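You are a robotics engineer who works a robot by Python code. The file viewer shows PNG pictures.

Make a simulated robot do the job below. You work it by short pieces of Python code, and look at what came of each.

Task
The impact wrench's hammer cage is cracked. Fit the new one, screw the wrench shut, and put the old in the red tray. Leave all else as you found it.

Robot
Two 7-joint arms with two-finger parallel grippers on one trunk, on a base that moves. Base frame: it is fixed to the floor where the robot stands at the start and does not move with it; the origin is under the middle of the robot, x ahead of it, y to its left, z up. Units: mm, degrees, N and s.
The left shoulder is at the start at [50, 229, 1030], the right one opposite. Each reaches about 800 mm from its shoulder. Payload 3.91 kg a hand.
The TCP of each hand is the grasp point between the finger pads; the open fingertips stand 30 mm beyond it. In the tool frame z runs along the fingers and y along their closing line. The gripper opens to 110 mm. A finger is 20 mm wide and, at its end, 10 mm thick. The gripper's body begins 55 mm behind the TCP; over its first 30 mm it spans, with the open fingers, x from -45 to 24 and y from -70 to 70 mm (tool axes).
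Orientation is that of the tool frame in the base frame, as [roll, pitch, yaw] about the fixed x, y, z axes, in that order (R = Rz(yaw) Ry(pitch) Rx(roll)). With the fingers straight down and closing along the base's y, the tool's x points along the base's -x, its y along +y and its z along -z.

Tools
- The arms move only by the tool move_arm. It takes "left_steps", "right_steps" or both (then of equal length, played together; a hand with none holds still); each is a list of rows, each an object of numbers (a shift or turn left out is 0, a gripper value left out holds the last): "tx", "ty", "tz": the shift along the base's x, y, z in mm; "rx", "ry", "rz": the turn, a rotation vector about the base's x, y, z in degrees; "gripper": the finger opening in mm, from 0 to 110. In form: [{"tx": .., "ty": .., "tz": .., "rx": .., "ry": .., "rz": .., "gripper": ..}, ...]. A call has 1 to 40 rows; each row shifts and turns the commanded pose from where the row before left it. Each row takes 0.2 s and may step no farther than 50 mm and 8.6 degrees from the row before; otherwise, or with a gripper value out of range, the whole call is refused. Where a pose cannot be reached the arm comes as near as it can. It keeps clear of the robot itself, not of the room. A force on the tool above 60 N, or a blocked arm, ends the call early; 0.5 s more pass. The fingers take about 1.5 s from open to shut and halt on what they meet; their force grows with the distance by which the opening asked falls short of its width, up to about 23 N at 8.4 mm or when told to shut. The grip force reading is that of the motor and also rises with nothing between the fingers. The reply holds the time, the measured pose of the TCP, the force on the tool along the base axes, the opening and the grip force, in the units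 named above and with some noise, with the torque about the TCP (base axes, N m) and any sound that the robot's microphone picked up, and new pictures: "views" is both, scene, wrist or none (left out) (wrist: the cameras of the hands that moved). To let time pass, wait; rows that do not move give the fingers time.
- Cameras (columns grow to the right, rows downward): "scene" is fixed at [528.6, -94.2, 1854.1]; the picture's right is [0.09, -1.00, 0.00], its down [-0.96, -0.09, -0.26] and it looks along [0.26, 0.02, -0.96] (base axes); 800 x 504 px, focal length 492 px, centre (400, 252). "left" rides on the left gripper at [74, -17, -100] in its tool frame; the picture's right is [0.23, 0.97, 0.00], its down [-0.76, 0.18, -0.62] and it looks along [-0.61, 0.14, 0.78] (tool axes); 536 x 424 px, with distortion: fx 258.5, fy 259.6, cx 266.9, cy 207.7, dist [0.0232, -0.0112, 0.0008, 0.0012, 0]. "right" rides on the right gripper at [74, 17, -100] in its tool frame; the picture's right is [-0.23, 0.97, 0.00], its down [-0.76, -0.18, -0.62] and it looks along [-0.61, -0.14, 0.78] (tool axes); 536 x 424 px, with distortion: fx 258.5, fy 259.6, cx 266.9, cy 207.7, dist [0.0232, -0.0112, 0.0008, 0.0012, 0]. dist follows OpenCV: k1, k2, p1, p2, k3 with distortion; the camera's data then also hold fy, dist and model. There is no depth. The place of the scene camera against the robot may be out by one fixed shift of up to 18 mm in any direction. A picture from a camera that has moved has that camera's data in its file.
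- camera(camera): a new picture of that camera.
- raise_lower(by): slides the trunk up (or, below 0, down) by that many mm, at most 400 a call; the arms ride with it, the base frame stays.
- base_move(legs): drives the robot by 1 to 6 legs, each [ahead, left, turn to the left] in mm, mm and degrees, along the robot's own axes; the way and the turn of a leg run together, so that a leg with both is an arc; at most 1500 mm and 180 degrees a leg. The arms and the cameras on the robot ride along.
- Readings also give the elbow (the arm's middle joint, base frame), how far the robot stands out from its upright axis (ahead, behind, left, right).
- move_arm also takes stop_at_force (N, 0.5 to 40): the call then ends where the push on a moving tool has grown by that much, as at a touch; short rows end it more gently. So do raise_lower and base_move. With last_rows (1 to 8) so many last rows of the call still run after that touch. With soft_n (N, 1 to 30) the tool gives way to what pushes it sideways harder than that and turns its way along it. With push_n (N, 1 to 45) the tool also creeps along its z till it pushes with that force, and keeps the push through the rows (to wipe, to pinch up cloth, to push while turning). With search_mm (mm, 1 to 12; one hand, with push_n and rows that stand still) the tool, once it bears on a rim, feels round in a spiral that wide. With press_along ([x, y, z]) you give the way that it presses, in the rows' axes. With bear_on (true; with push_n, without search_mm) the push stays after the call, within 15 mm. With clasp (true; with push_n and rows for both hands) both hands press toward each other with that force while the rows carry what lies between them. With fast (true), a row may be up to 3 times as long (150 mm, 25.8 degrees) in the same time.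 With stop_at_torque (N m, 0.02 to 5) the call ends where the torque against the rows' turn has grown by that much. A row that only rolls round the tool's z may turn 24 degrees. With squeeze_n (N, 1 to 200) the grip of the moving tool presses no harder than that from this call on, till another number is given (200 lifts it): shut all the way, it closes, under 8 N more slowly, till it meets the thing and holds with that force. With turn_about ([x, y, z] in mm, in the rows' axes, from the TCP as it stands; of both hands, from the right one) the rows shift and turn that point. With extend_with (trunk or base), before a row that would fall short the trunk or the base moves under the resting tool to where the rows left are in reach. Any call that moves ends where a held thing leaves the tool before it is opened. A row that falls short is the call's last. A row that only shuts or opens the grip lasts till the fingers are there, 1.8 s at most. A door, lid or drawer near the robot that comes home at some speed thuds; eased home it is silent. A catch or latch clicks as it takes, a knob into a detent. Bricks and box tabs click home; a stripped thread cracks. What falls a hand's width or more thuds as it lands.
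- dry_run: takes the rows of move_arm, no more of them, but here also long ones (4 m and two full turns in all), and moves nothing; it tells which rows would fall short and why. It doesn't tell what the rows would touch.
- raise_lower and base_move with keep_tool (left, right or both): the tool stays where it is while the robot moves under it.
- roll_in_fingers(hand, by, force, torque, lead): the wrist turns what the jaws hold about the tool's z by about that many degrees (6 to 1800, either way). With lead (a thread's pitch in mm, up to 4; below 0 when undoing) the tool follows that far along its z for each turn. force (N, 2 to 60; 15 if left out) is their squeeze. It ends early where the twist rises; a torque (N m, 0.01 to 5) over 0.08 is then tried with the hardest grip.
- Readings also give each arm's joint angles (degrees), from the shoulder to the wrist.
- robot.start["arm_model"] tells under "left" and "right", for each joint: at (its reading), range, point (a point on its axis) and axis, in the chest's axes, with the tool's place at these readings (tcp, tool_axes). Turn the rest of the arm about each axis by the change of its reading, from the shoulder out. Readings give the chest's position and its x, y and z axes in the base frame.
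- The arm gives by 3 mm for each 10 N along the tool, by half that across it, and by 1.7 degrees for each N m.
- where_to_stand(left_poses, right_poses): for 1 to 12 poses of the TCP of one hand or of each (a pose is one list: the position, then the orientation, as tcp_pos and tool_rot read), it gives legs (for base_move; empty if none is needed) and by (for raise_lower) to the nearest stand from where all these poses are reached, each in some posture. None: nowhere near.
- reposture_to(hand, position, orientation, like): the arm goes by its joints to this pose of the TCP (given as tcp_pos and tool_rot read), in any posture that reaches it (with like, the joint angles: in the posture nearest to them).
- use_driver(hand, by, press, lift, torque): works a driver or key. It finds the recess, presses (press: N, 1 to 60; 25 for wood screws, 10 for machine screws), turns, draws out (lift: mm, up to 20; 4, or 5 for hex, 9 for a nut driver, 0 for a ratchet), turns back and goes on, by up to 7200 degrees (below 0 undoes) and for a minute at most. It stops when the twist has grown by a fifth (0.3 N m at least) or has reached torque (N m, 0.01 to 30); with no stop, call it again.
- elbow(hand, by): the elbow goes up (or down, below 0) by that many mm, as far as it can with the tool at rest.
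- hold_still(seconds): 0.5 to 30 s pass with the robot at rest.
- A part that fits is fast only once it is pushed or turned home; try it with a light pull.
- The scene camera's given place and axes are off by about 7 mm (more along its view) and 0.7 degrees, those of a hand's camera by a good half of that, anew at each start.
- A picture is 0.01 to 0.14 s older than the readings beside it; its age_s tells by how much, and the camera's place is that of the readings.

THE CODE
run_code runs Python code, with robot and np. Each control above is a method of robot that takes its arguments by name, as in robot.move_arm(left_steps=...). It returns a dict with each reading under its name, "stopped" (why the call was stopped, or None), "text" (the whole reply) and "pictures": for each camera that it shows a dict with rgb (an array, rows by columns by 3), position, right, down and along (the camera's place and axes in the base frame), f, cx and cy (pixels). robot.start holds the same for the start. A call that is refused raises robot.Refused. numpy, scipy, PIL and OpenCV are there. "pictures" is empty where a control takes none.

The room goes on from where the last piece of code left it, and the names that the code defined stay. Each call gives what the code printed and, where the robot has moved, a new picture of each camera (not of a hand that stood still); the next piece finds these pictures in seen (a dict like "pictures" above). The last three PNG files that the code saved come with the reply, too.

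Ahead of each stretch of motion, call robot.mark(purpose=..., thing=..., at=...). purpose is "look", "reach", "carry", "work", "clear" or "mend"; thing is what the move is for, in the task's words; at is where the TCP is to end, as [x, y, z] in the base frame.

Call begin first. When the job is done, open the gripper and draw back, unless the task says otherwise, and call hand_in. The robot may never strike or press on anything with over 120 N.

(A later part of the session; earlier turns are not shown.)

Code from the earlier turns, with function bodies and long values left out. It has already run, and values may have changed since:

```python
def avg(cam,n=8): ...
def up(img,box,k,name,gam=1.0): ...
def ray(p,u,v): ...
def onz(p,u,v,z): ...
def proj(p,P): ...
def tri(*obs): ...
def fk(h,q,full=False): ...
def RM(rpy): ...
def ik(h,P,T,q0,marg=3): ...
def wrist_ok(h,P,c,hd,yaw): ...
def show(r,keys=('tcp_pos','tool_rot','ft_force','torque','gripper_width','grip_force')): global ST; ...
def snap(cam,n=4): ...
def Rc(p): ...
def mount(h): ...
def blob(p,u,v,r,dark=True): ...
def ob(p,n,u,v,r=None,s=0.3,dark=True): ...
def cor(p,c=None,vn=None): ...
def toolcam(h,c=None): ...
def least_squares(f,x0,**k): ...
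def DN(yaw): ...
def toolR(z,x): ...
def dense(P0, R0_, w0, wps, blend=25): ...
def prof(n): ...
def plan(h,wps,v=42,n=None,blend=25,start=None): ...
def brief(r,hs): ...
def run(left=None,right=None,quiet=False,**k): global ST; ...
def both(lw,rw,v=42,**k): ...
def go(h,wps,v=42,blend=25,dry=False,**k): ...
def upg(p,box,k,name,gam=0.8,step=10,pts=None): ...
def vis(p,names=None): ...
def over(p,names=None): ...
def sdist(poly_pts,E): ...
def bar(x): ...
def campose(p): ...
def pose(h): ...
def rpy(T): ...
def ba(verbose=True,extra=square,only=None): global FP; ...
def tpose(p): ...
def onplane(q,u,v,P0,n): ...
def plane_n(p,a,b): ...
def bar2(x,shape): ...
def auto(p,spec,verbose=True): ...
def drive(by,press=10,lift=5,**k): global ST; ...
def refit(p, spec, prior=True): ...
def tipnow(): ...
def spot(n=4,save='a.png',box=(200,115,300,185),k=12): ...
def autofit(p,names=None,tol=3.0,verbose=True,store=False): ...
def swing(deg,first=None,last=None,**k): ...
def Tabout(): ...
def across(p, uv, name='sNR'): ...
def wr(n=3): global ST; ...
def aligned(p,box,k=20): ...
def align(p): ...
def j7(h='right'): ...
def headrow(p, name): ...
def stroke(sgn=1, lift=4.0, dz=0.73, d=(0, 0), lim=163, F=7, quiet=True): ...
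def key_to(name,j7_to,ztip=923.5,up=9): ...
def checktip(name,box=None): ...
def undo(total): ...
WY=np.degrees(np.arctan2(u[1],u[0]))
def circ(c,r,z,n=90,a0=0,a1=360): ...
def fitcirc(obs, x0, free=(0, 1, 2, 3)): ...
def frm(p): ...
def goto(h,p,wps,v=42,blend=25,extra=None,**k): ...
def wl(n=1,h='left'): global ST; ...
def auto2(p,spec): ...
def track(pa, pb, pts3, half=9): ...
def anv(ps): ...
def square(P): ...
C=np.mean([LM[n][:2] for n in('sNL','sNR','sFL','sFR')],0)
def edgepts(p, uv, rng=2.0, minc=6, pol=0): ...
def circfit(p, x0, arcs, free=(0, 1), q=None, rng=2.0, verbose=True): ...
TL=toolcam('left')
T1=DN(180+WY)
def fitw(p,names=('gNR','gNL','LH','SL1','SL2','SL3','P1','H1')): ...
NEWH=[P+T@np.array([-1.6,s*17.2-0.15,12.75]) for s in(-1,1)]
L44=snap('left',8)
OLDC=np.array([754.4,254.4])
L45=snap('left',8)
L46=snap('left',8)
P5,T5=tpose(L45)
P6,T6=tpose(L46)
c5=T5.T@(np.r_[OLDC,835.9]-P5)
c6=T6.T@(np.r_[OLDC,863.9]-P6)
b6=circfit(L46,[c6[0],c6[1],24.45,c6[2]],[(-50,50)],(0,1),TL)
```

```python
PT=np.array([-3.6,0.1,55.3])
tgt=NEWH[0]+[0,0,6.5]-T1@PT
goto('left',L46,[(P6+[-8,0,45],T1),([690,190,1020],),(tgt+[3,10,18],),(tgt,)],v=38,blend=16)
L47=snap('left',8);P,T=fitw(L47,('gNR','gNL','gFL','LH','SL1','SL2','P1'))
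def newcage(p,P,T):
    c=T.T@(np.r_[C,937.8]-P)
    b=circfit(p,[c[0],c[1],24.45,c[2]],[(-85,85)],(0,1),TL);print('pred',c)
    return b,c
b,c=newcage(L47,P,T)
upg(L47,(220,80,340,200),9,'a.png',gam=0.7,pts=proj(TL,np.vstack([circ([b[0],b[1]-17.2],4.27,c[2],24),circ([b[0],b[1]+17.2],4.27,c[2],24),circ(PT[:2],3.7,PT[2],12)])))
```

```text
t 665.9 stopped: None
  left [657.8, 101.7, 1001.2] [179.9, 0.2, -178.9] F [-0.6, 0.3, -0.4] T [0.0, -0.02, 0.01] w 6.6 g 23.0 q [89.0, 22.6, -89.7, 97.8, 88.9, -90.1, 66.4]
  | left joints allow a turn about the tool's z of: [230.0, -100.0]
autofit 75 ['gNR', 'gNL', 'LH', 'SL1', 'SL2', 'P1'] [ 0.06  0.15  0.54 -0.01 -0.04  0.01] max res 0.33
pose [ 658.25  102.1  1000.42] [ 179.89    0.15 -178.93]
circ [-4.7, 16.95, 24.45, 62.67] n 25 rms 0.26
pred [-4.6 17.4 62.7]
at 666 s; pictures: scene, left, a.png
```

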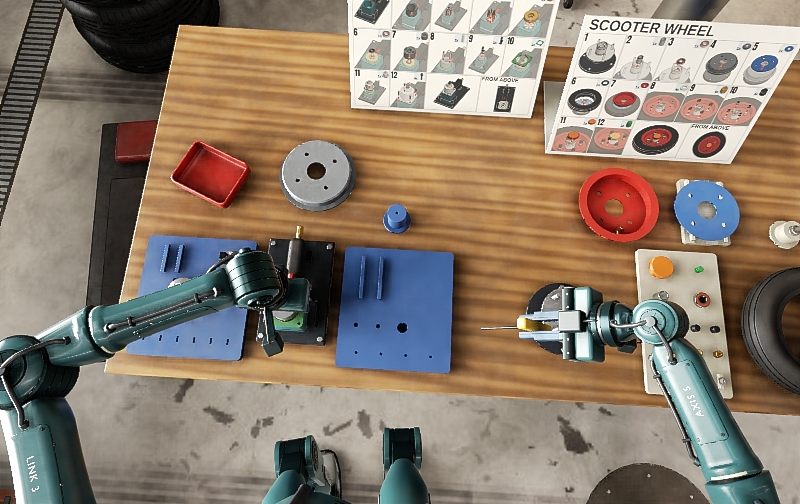

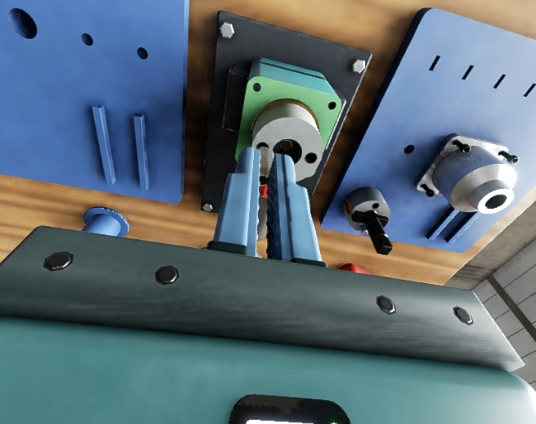

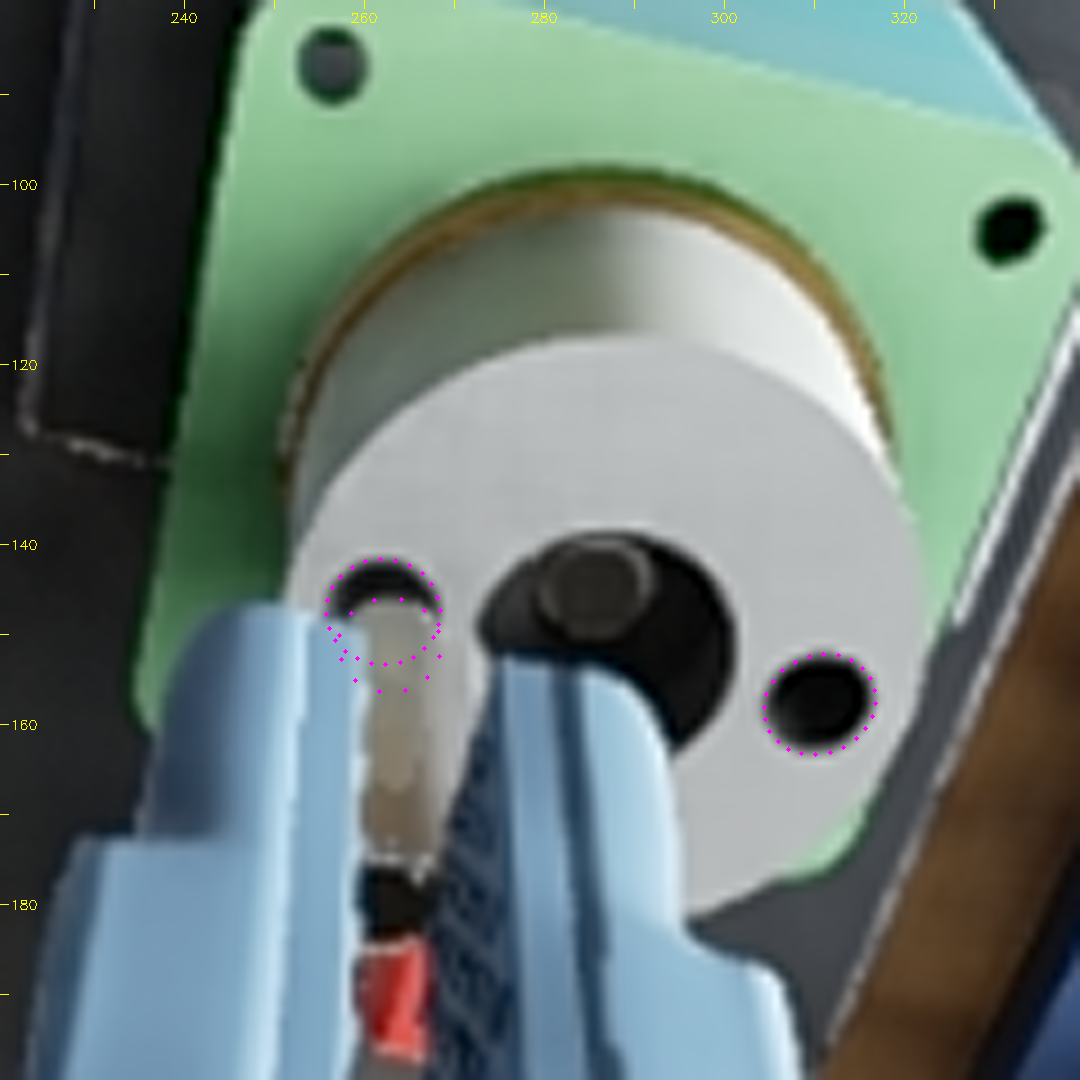

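```python
h=circfit(L47,[b[0],b[1]-17.2,4.27,c[2]],[(-80,80)],(0,1),TL)
d=T@np.r_[h[:2]-PT[:2],0];print(d)
run(left=[dict(tx=float(d[0]),ty=float(d[1]),tz=-3),dict(tz=-2.5),dict(tz=-2),dict(tz=-2)]+[dict(tz=-4)]*5+[dict(tz=-1.5)]*3,stop_at_force=4)
L48=snap('left',6);P,T=fitw(L48,('gNR','gNL','LH','SL1','SL2','P1'));print('pin bottom',P+T@PT);upg(L48,(220,100,340,220),8,'a.png',gam=0.7)
```

```text
circ [-4.8, -0.19, 4.27, 62.67] n 26 rms 0.12
[ 1.2 -0.3  0. ]
t 669.0 stopped: stopped in row 12 (left hand): the force on the tool changed by as much as was asked; the commanded pose now lies on the row's line, as far along as the tool got
  left [660.5, 102.1, 969.9] [179.9, 0.2, -178.9] F [0.0, 0.5, -0.6] T [-0.01, -0.01, 0.02] w 6.6 g 22.3 q [86.4, 22.3, -92.5, 96.8, 86.1, -86.6, 65.9]
  | left joints allow a turn about the tool's z of: [230.0, -110.0]
  | stopped in row 12 (left hand): the force on the tool changed by as much as was asked; the commanded pose now lies on the row's line, as far along as the tool got
autofit 76 ['gNR', 'gNL', 'LH', 'SL1'] [ 1.25 -0.06  0.21 -0.03 -0.04 -0.03] max res 0.21
pose [660.42 101.96 968.71] [ 179.85    0.07 -178.94]
pin bottom [664.1 102.3 913.4]
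at 669 s; pictures: scene, left, a.png
```

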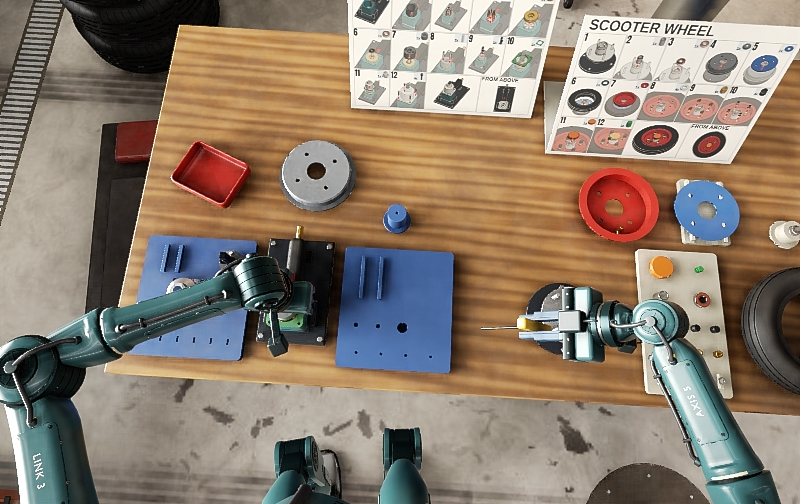

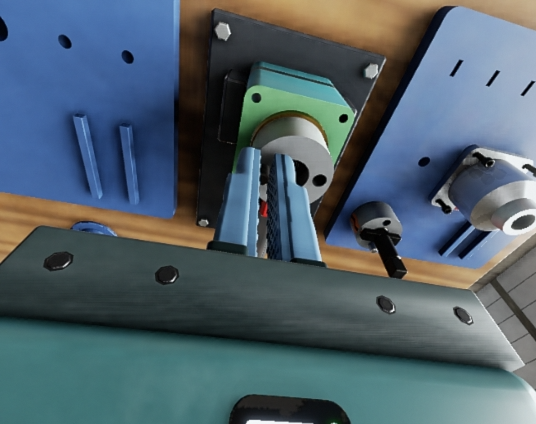

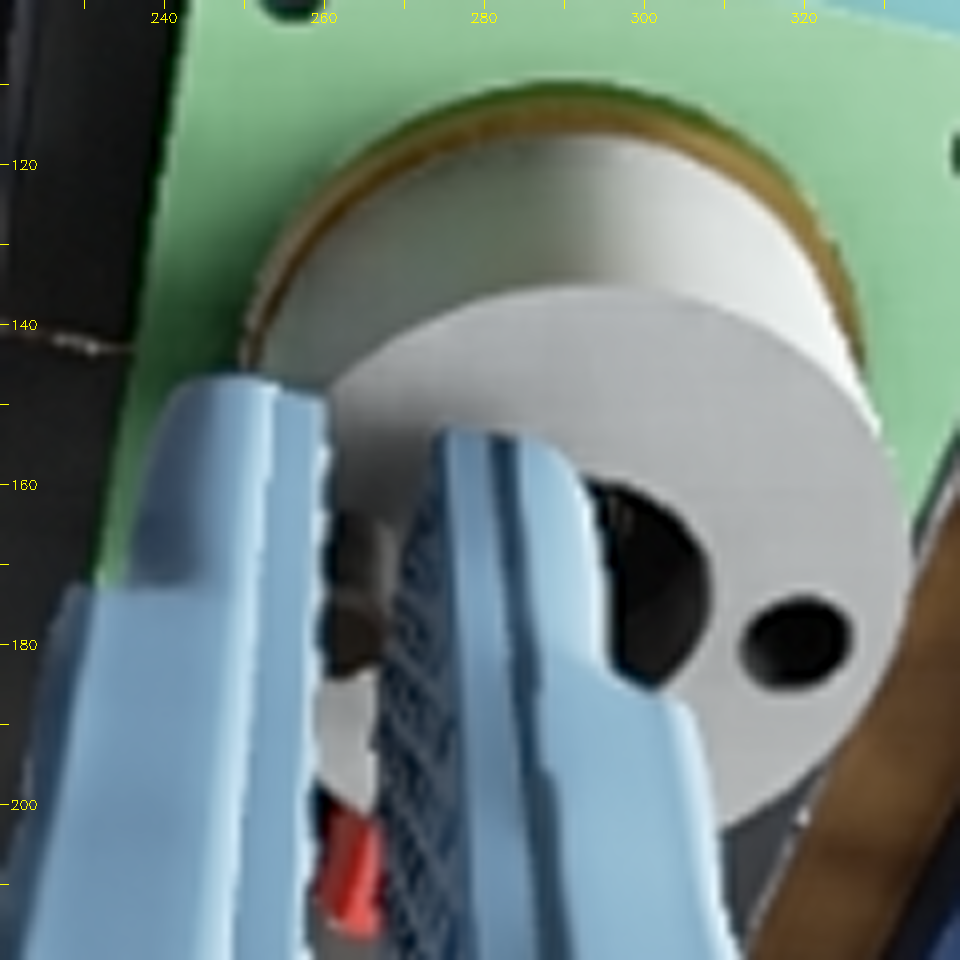

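```python
robot.mark(purpose='clear',thing='first hammer pin',at=[660,102,995])
run(left=[dict(gripper=16)],quiet=True)
P,T=pose('left')
robot.mark(purpose='reach',thing='second hammer pin',at=[776,254.8,895])
go('left',[(P+[0,0,28],),([770,240,975],T1,24),([779,254.8,962],),([779,254.8,930],)],blend=14)
L49=snap('left',8);P,T=fitw(L49,('LH',))
c=T.T@(np.r_[OLDC,835.9]-P);print(c)
b=circfit(L49,[c[0],c[1],24.45,c[2]],[(-60,60)],(0,1),TL);b=circfit(L49,[c[0],c[1],24.45,c[2]-28],[(-85,85)],(0,1),TL)
h=circfit(L49,[b[0]+17.2,b[1],4.27,c[2]-28],[(0,354)],(0,1),TL)
upg(L49,(220,60,320,200),8,'a.png',gam=0.7)
```

```text
t 671.5 stopped: None
  left [779.3, 253.8, 928.9] [-179.9, -0.3, -179.0] F [-0.3, 0.0, 0.0] T [-0.02, -0.02, 0.0] w 24.0 g 0.1 q [82.3, 24.5, -91.4, 61.5, 86.2, -82.7, 28.5]
  | left joints allow a turn about the tool's z of: [200.0, -140.0]
autofit: nothing
pose [778.59 254.66 929.07] [-179.85   -0.03 -178.95]
[24.1  0.4 93.2]
circ [24.36, 1.33, 24.45, 93.18] n 20 rms 0.67
circ [24.65, 0.52, 24.45, 65.18] n 26 rms 0.22
circ [41.75, 0.38, 4.27, 65.18] n 59 rms 0.13
at 672 s; pictures: scene, left, a.png
```

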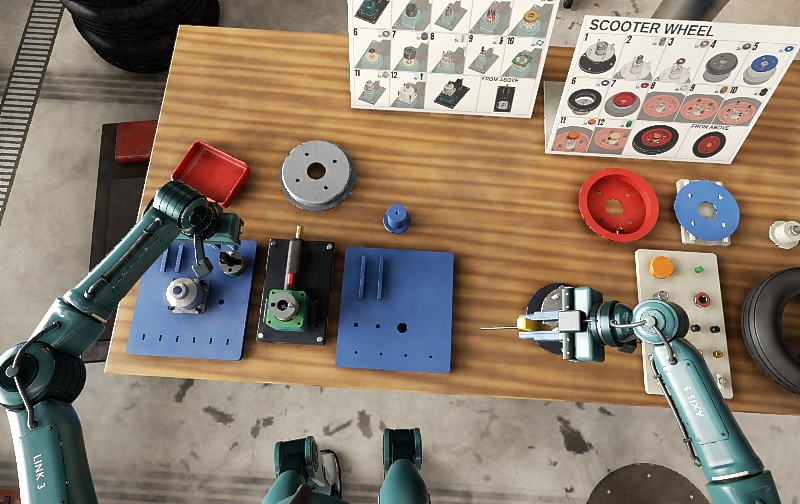

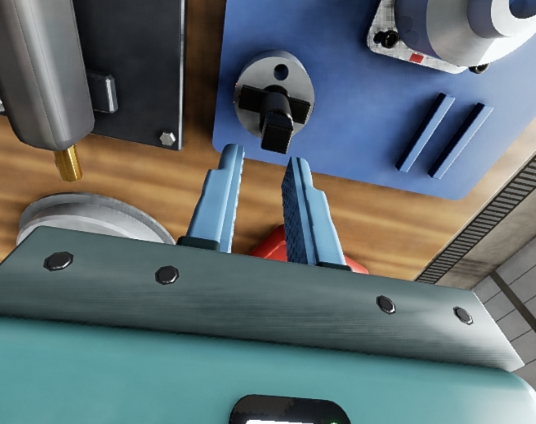

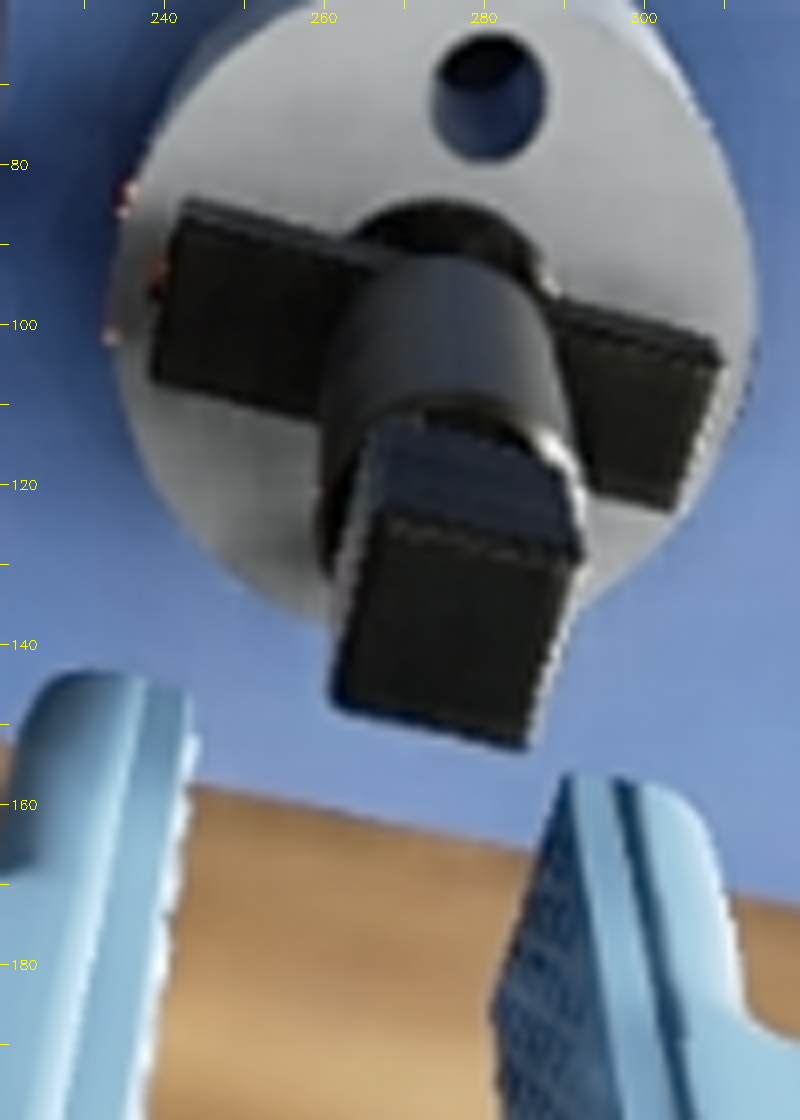

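```python
d=T@np.array([3.4,0.6,0]);tgt=np.r_[P[:2]+d[:2],895.2]
goto('left',L49,[(tgt+[0,0,18],T1,18),(tgt,None,16)],v=16,blend=8,extra=[dict(gripper=0),dict(),dict()])
L50=snap('left',8);P,T=pose('left');print(P)
zt=P[2]-863.9
b=circfit(L50,[21.2,0,24.45,zt],[(-85,85)],(0,1),TL);h=circfit(L50,[b[0]+17.2,b[1],4.27,zt],[(0,354)],(0,1),TL);circfit(L50,[b[0],b[1],24.45,zt+28],[(-50,50)],(0,1),TL)
upg(L50,(220,60,320,200),8,'a.png',gam=0.7)
```

```text
t 673.6 stopped: None
  left [776.2, 253.8, 896.4] [179.7, -0.2, -179.2] F [-0.4, 2.0, 1.6] T [0.02, 0.02, -0.01] w 6.7 g 23.0 q [79.0, 23.8, -91.9, 60.1, 84.2, -79.8, 28.0]
  | left_mean force: [0.36, 0.0, 1.21]
  | right_mean force: [0.44, -0.11, -0.3]
  | left joints allow a turn about the tool's z of: [200.0, -140.0]
[776.3 254.  895.9]
circ [21.8, -0.27, 24.45, 31.96] n 27 rms 0.38
circ [38.94, -0.44, 4.27, 31.96] n 59 rms 0.07
circ [21.7, -0.16, 24.45, 59.96] n 14 rms 0.5
at 674 s; pictures: scene, left, a.png
```

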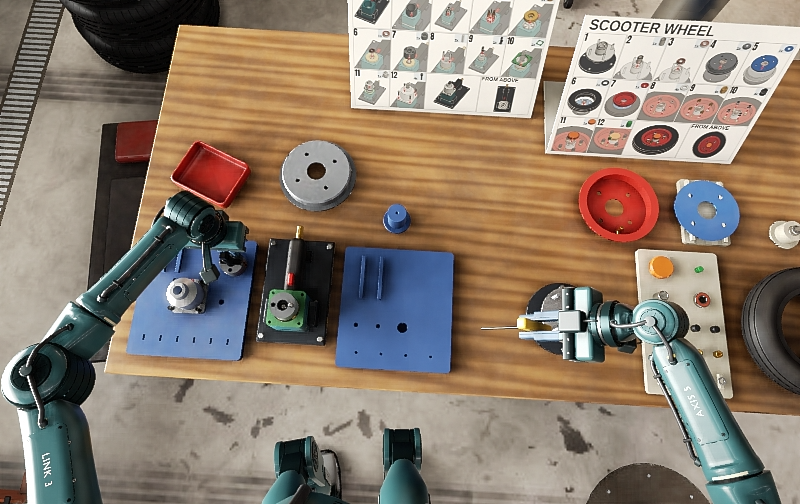

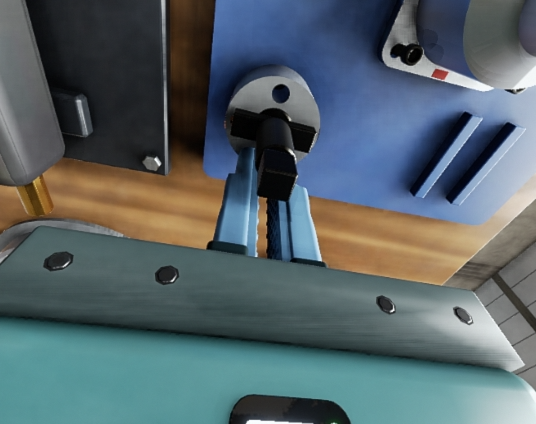

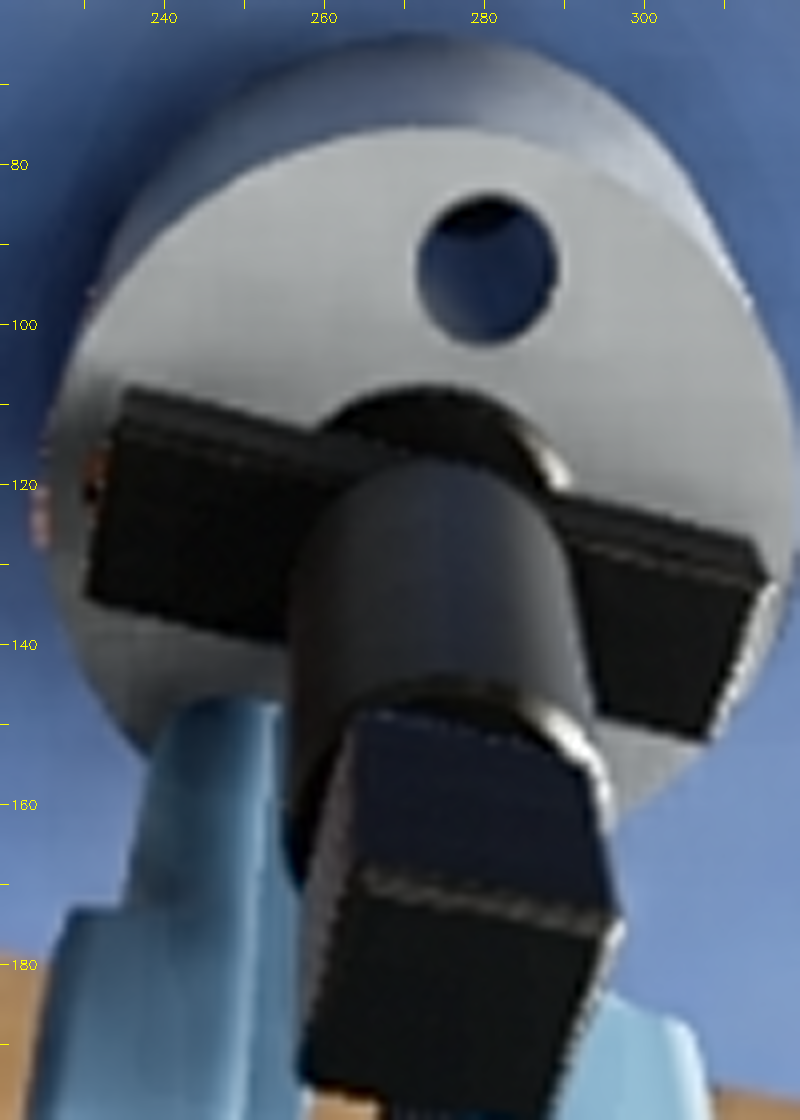

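```python
PT=np.array([4.6,0.0,55.8])
tgt=NEWH[1]+[0,0,6.5]-T1@PT
robot.mark(purpose='carry',thing='second hammer pin into the new cage',at=(tgt-[0,0,30]).tolist())
r=run(left=[dict(tz=2.5)]+[dict(tz=4.5)]*6,stop_at_force=4.2)
if not r['stopped']:
    P,T=pose('left')
    go('left',[(P+[5,0,68],T1),([720,190,1022],),(tgt+[6,6,18],),(tgt,)],v=38,blend=14)
    L51=snap('left',8);P,T=fitw(L51,('gNR','gNL','gFR','LH','SL1','SL2','P1'))
    b,c=newcage(L51,P,T)
    upg(L51,(200,80,320,200),9,'a.png',gam=0.7,pts=proj(TL,np.vstack([circ([b[0],b[1]-17.2],4.27,c[2],24),circ([b[0],b[1]+17.2],4.27,c[2],24),circ(PT[:2],3.7,PT[2],12)])))
```

```text
t 675.4 stopped: None
  left [775.1, 255.0, 926.1] [179.8, -0.2, -179.2] F [-0.4, 0.5, 0.4] T [-0.01, 0.02, 0.0] w 6.7 g 22.9 q [82.6, 24.9, -92.6, 62.6, 86.5, -82.2, 29.0]
  | left joints allow a turn about the tool's z of: [200.0, -140.0]
t 677.7 stopped: None
  left [668.7, 136.8, 999.6] [-179.8, 0.0, -178.7] F [0.1, 0.9, 0.1] T [-0.02, -0.02, -0.03] w 6.7 g 22.7 q [88.2, 27.3, -89.7, 97.1, 88.4, -89.4, 61.1]
  | left joints allow a turn about the tool's z of: [230.0, -110.0]
autofit 79 ['gNR', 'gNL', 'gFR', 'LH', 'SL2'] [ 0.12 -0.13  0.03 -0.01  0.   -0.05] max res 0.66
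pose [669.13 137.65 998.63] [-179.73    0.02 -178.69]
circ [6.38, -17.8, 24.45, 60.92] n 26 rms 0.32
pred [  6.9 -17.5  60.9]
at 678 s; pictures: scene, left, a.png
```

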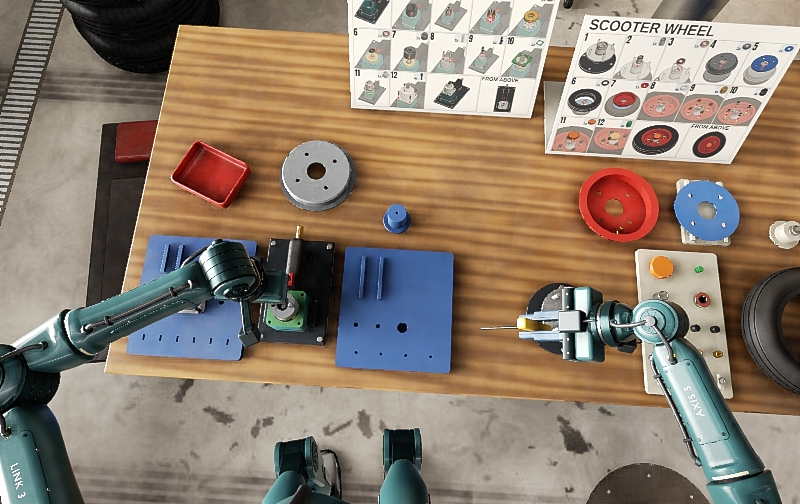

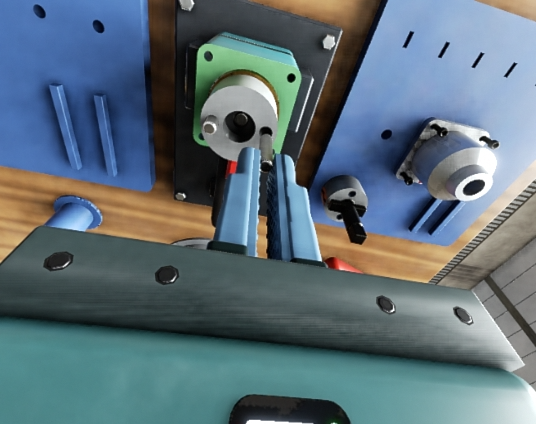

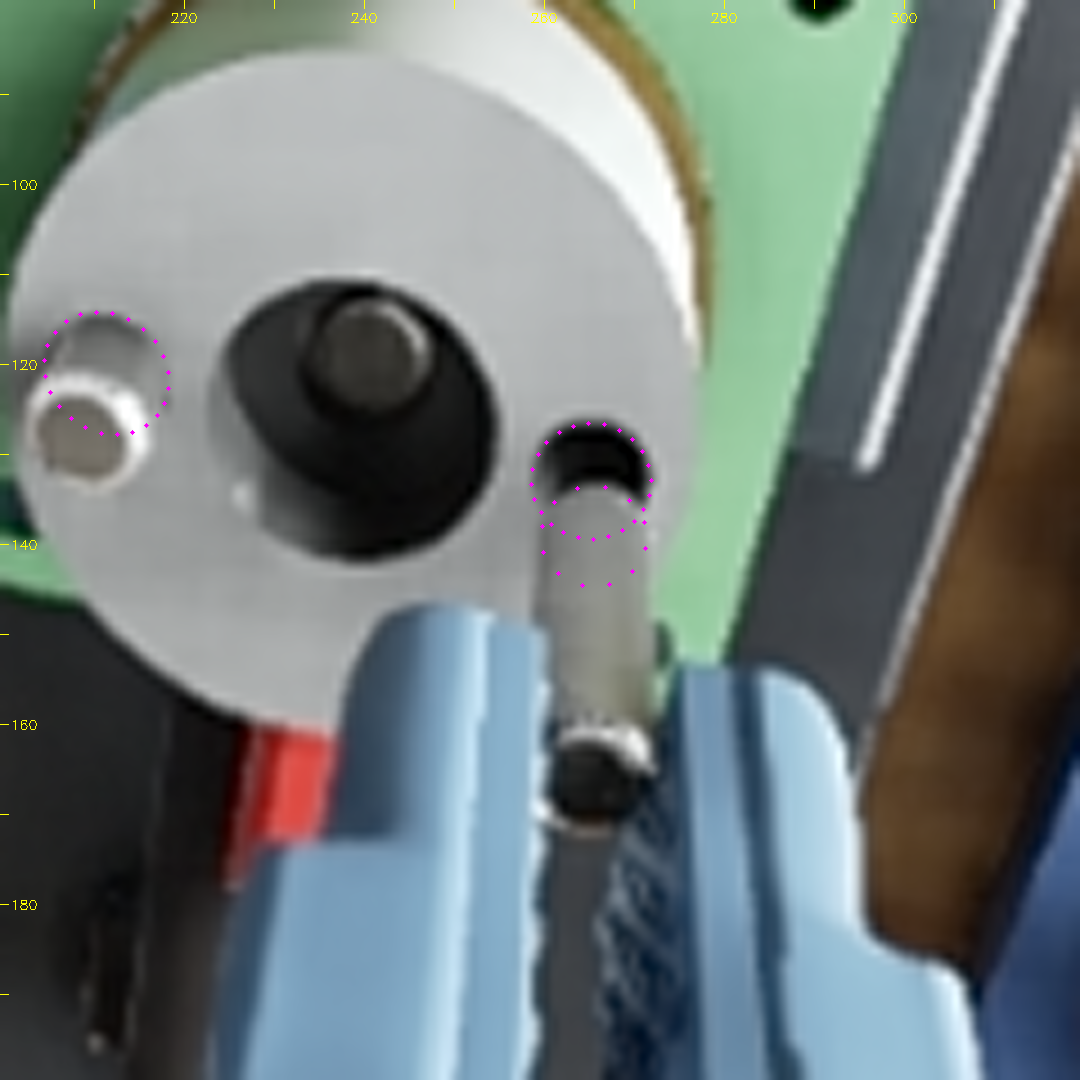

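```python
h=circfit(L51,[b[0],b[1]+17.2,4.27,c[2]],[(-80,80)],(0,1),TL)
d=T@np.r_[h[:2]-PT[:2],0];print(d)
run(left=[dict(tx=float(d[0]),ty=float(d[1]),tz=-1.5),dict(tz=-2),dict(tz=-2),dict(tz=-2)]+[dict(tz=-4)]*5+[dict(tz=-1.5)]*4,stop_at_force=4)
L52=snap('left',6);P,T=fitw(L52,('gNR','gNL','LH','SL1','SL2','P1'));print('pin bottom',P+T@PT);upg(L52,(190,90,310,210),8,'a.png',gam=0.7)
```

```text
circ [6.6, -0.64, 4.27, 60.92] n 26 rms 0.09
[-2.  -0.7  0. ]
t 680.8 stopped: stopped in row 13 (left hand): the force on the tool changed by as much as was asked; the commanded pose now lies on the row's line, as far along as the tool got
  left [665.5, 136.1, 969.8] [-179.8, 0.0, -178.7] F [0.2, -1.0, 0.4] T [0.02, 0.02, -0.02] w 6.7 g 22.4 q [85.2, 27.3, -91.1, 97.1, 85.4, -87.0, 61.4]
  | left joints allow a turn about the tool's z of: [230.0, -110.0]
  | stopped in row 13 (left hand): the force on the tool changed by as much as was asked; the commanded pose now lies on the row's line, as far along as the tool got
autofit 80 ['gNR', 'gNL', 'LH'] [-0.22 -0.69 -0.17 -0.15  0.03 -0.08] max res 0.14
pose [666.67 136.49 969.58] [-179.71    0.06 -178.74]
pin bottom [662.1 136.1 913.8]
at 681 s; pictures: scene, left, a.png
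```

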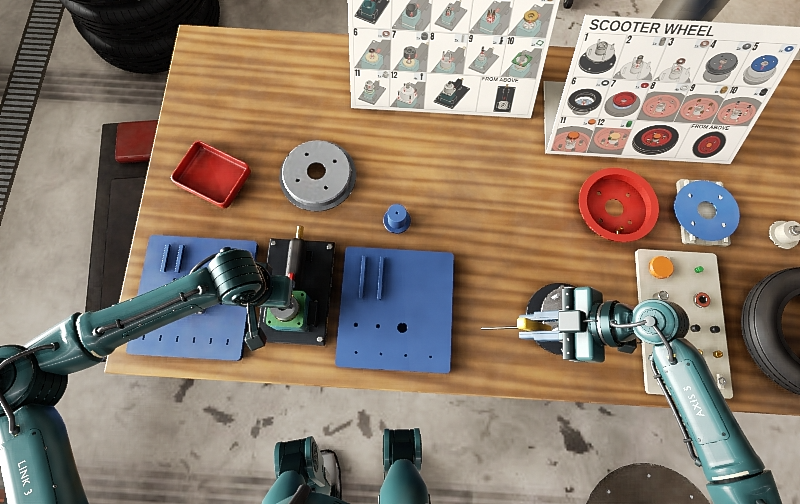

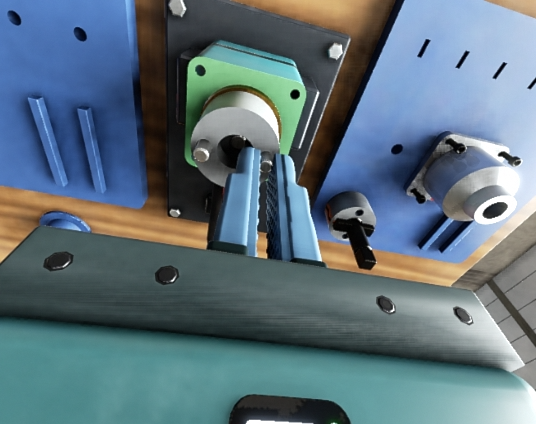

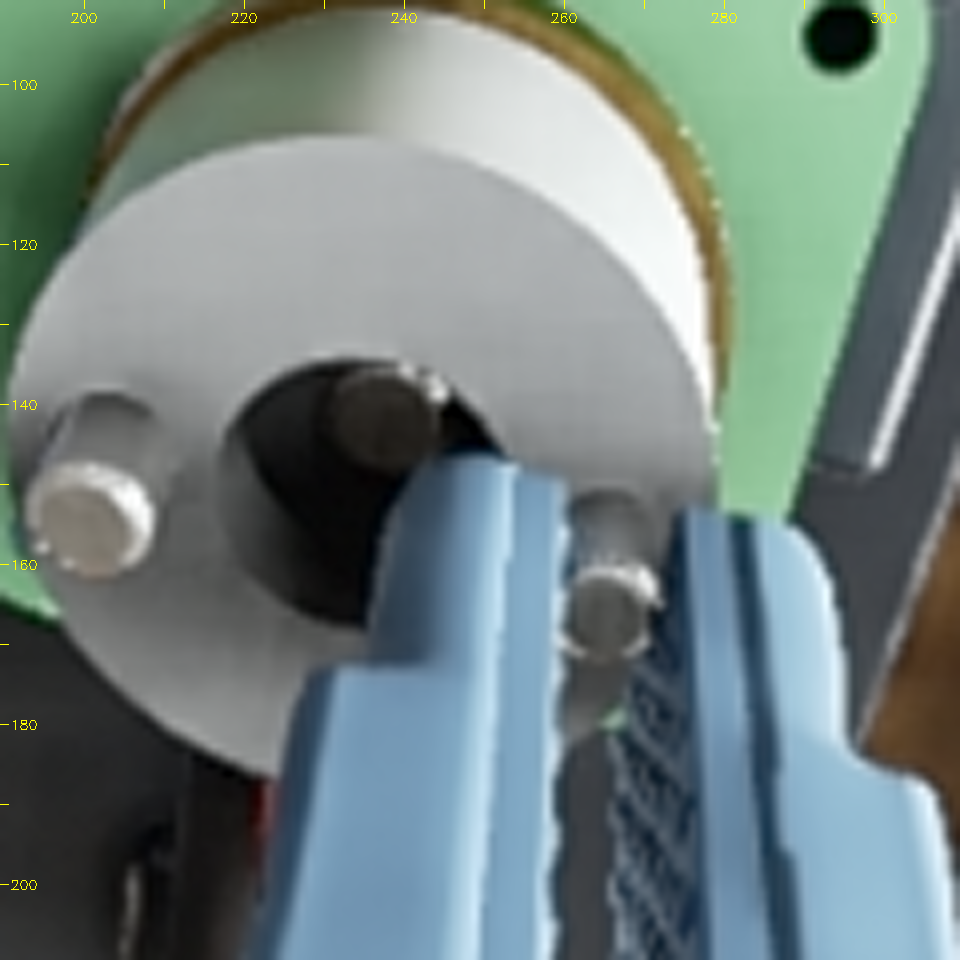

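```python
robot.mark(purpose='clear',thing='second hammer pin',at=[666,136,995])
run(left=[dict(gripper=16)],quiet=True)
P,T=pose('left')
robot.mark(purpose='reach',thing='anvil',at=[754.4,254.4,931])
go('left',[(P+[0,0,28],),([745,243,985],DN(182),28),([754.4,254.4,958],)],blend=14)
L53=snap('left',8);P,T=fitw(L53,('LH',))
c=T.T@(np.r_[OLDC,863.9]-P);print(c)
b=circfit(L53,[c[0],c[1],24.45,c[2]],[(-60,60)],(0,1),TL);h=circfit(L53,[b[0]+17.2,b[1],4.27,c[2]],[(0,354)],(0,1),TL)
upg(L53,(220,70,320,200),9,'a.png',gam=0.55)
```

```text
t 683.3 stopped: None
  left [754.1, 254.4, 959.4] [179.8, 0.0, -178.2] F [0.3, 0.3, 0.0] T [0.02, 0.01, 0.01] w 28.2 g 0.1 q [85.2, 29.8, -91.3, 72.4, 86.9, -85.2, 34.7]
  | left joints allow a turn about the tool's z of: [200.0, -140.0]
autofit: nothing
pose [755.41 253.24 957.56] [ 179.81    0.19 -178.2 ]
[ 1.3  0.9 93.7]
circ [0.55, 0.03, 24.45, 93.66] n 19 rms 0.4
circ [17.67, -0.04, 4.27, 93.66] n 59 rms 0.15
at 683 s; pictures: scene, left, a.png
```

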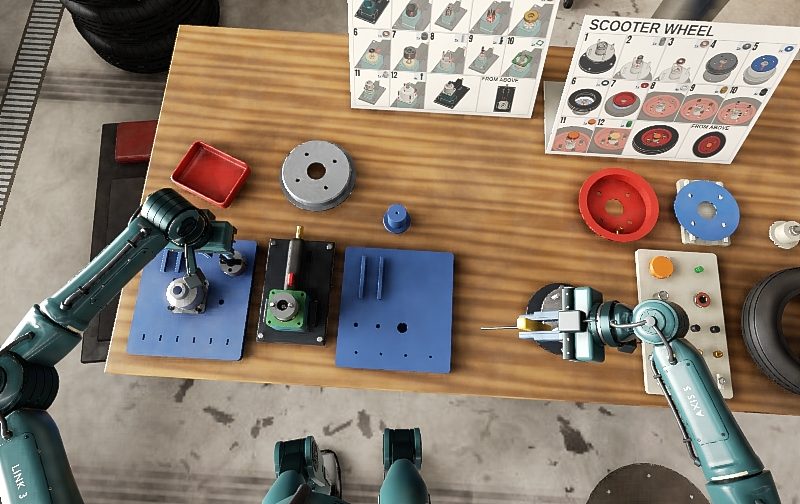

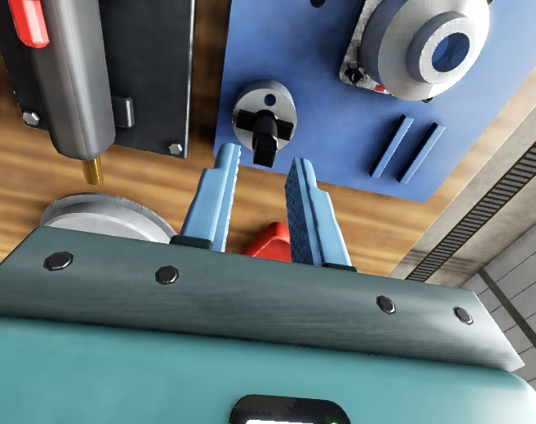

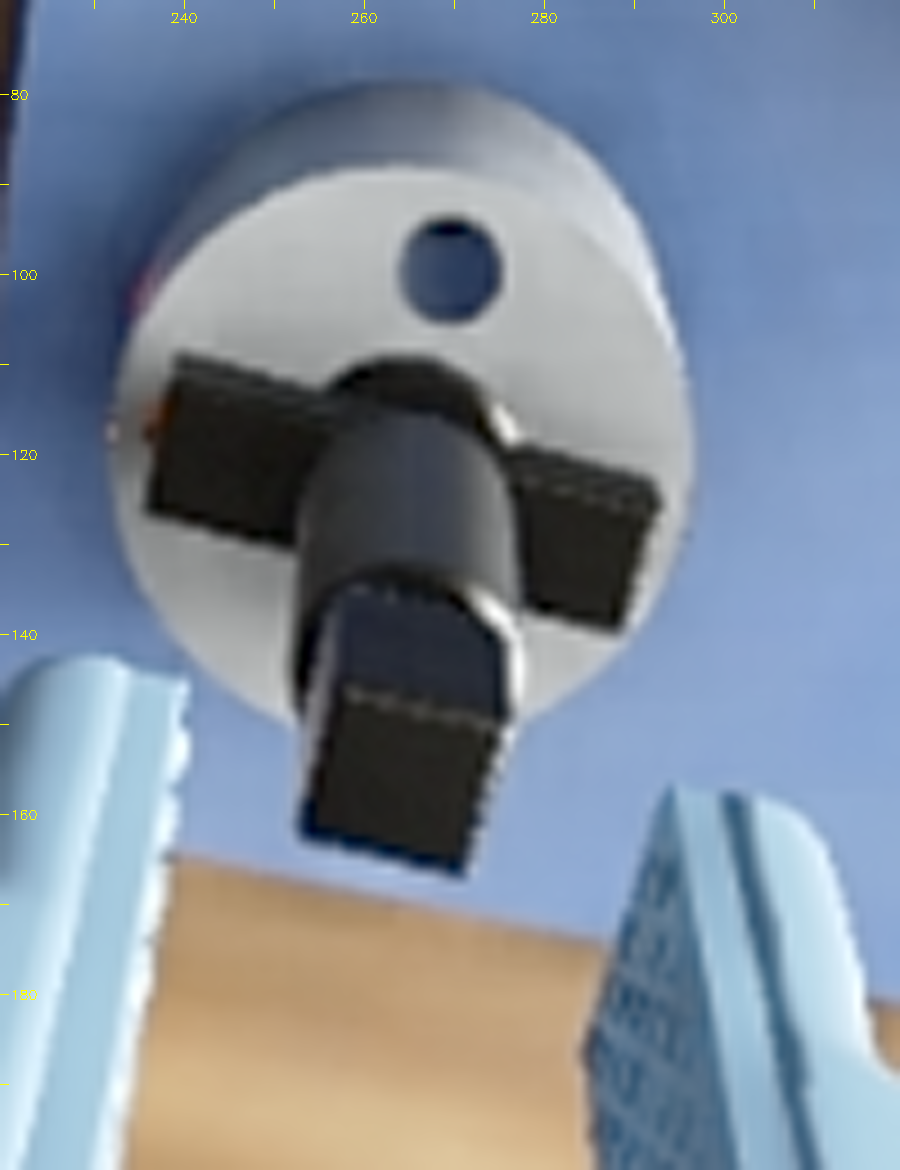

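```python
a,b_=onz(TL,236,126.3,86),onz(TL,288.5,139.8,86);print(a,b_,np.degrees(np.arctan2(b_[0]-a[0],b_[1]-a[1])))
P,T=pose('left')
go('left',[([P[0],P[1],931.3],None,22)],v=14)
run(left=[dict(gripper=0),dict(),dict()])
L54=snap('left',8);P,T=pose('left');print(P);zt=P[2]-863.9
b=circfit(L54,[0,0,24.45,zt],[(-60,60)],(0,1),TL);h=circfit(L54,[b[0]+17.2,b[1],4.27,zt],[(0,354)],(0,1),TL);circfit(L54,[b[0],b[1],24.45,zt+28],[(-50,50)],(0,1),TL)
upg(L54,(220,80,320,210),9,'a.png',gam=0.55)
```

```text
[ -3.7 -20.2  86. ] [-5.2 20.1 86. ] -2.034264929969819
t 684.1 stopped: None
  left [753.9, 254.2, 929.9] [179.8, 0.0, -178.2] F [0.3, 0.2, -0.2] T [0.0, 0.04, -0.01] w 22.2 g 0.1 q [82.3, 29.2, -91.8, 71.1, 85.2, -82.7, 34.2]
  | left joints allow a turn about the tool's z of: [200.0, -140.0]
t 685.3 stopped: None
  left [755.5, 253.3, 932.7] [179.8, 0.1, -178.2] F [0.1, 1.0, 2.7] T [-0.02, -0.05, 0.01] w 12.4 g 22.5 q [82.5, 29.3, -91.8, 71.2, 85.2, -82.8, 34.3]
  | left_mean force: [0.24, 0.22, 1.04]
  | right_mean force: [0.19, 0.2, -0.28]
  | left joints allow a turn about the tool's z of: [200.0, -140.0]
[755.2 254.  931.9]
circ [0.56, -0.16, 24.45, 67.98] n 17 rms 0.3
circ [17.64, -0.14, 4.27, 67.98] n 59 rms 0.16
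circ [0.53, -0.33, 24.45, 95.98] n 11 rms 0.14
at 685 s; pictures: scene, left, a.png
```

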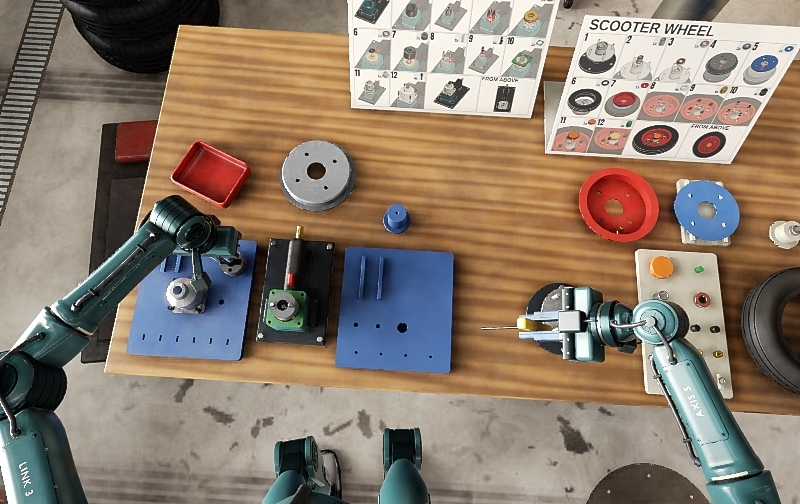

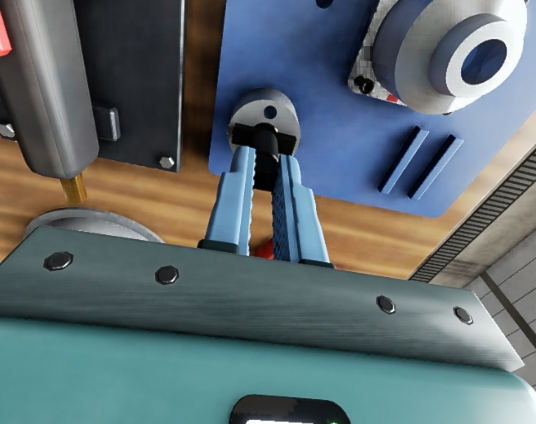

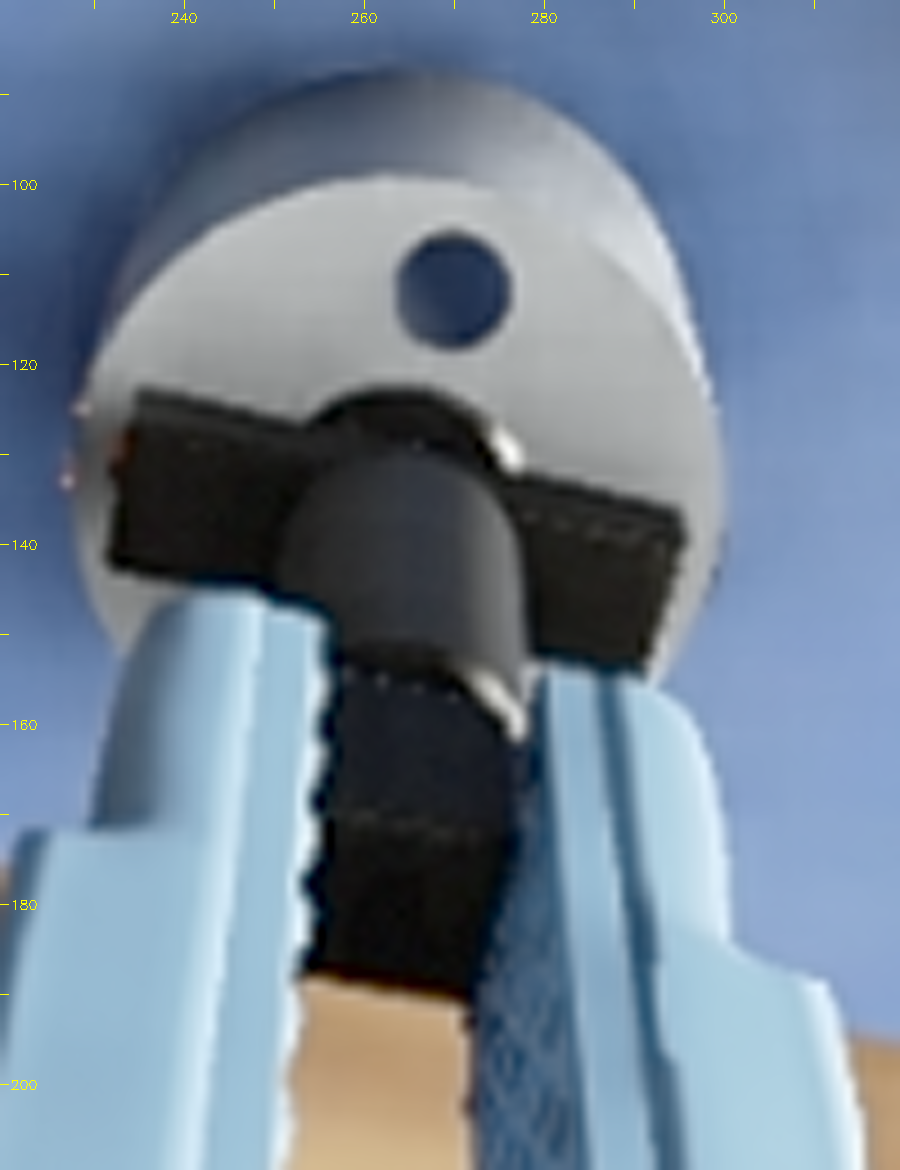

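```python
AT=np.array([0.5,-0.1,80.]);T2=DN(90+WY)
tgt=np.r_[C,943.5]-T2@AT
robot.mark(purpose='carry',thing='anvil into the new cage',at=(tgt-[0,0,18]).tolist())
r=run(left=[dict(tz=2.5)]+[dict(tz=4)]*4,stop_at_force=5)
L55=snap('left',6);upg(L55,(220,80,320,210),7,'b.png',gam=0.55)
if not r['stopped']:
    P,T=pose('left')
    go('left',[(P+[-5,-5,55],),([700,170,1042],DN(120)),(tgt+[0,0,19],T2),(tgt,)],v=38,blend=12)
    L56=snap('left',8);P,T=fitw(L56,('gNL','gFL','gNR','gFR','LH','SL1','SL2'))
    b,c=newcage(L56,P,T)
    upg(L56,(200,60,330,200),8,'a.png',gam=0.6,pts=proj(TL,np.vstack([circ(b[:2],10.3,c[2],24),circ(AT[:2],10,AT[2],12)])))
```

```text
t 686.7 stopped: None
  left [754.3, 253.4, 949.9] [179.8, 0.0, -178.2] F [-0.1, -0.1, -2.0] T [-0.02, 0.02, 0.0] w 12.4 g 22.7 q [83.9, 29.7, -90.9, 72.1, 85.9, -84.8, 34.6]
  | left joints allow a turn about the tool's z of: [200.0, -140.0]
t 690.7 stopped: None
  left [663.2, 120.1, 1023.3] [-179.6, 0.0, 91.3] F [0.3, -0.1, -2.0] T [-0.01, 0.02, -0.04] w 12.4 g 23.1 q [89.7, 24.9, -87.5, 97.4, 90.4, -92.5, -26.2]
  | left joints allow a turn about the tool's z of: [140.0, -200.0]
autofit 84 ['gNL', 'gFL'] [ 0.06  0.4  -0.14  0.06 -0.01  0.  ] max res 0.07
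pose [ 662.84  119.02 1023.12] [-179.66   -0.08   91.18]
circ [0.11, 1.03, 24.45, 85.32] n 26 rms 0.33
pred [ 0.6  0.4 85.3]
at 691 s; pictures: scene, left, b.png, a.png
```

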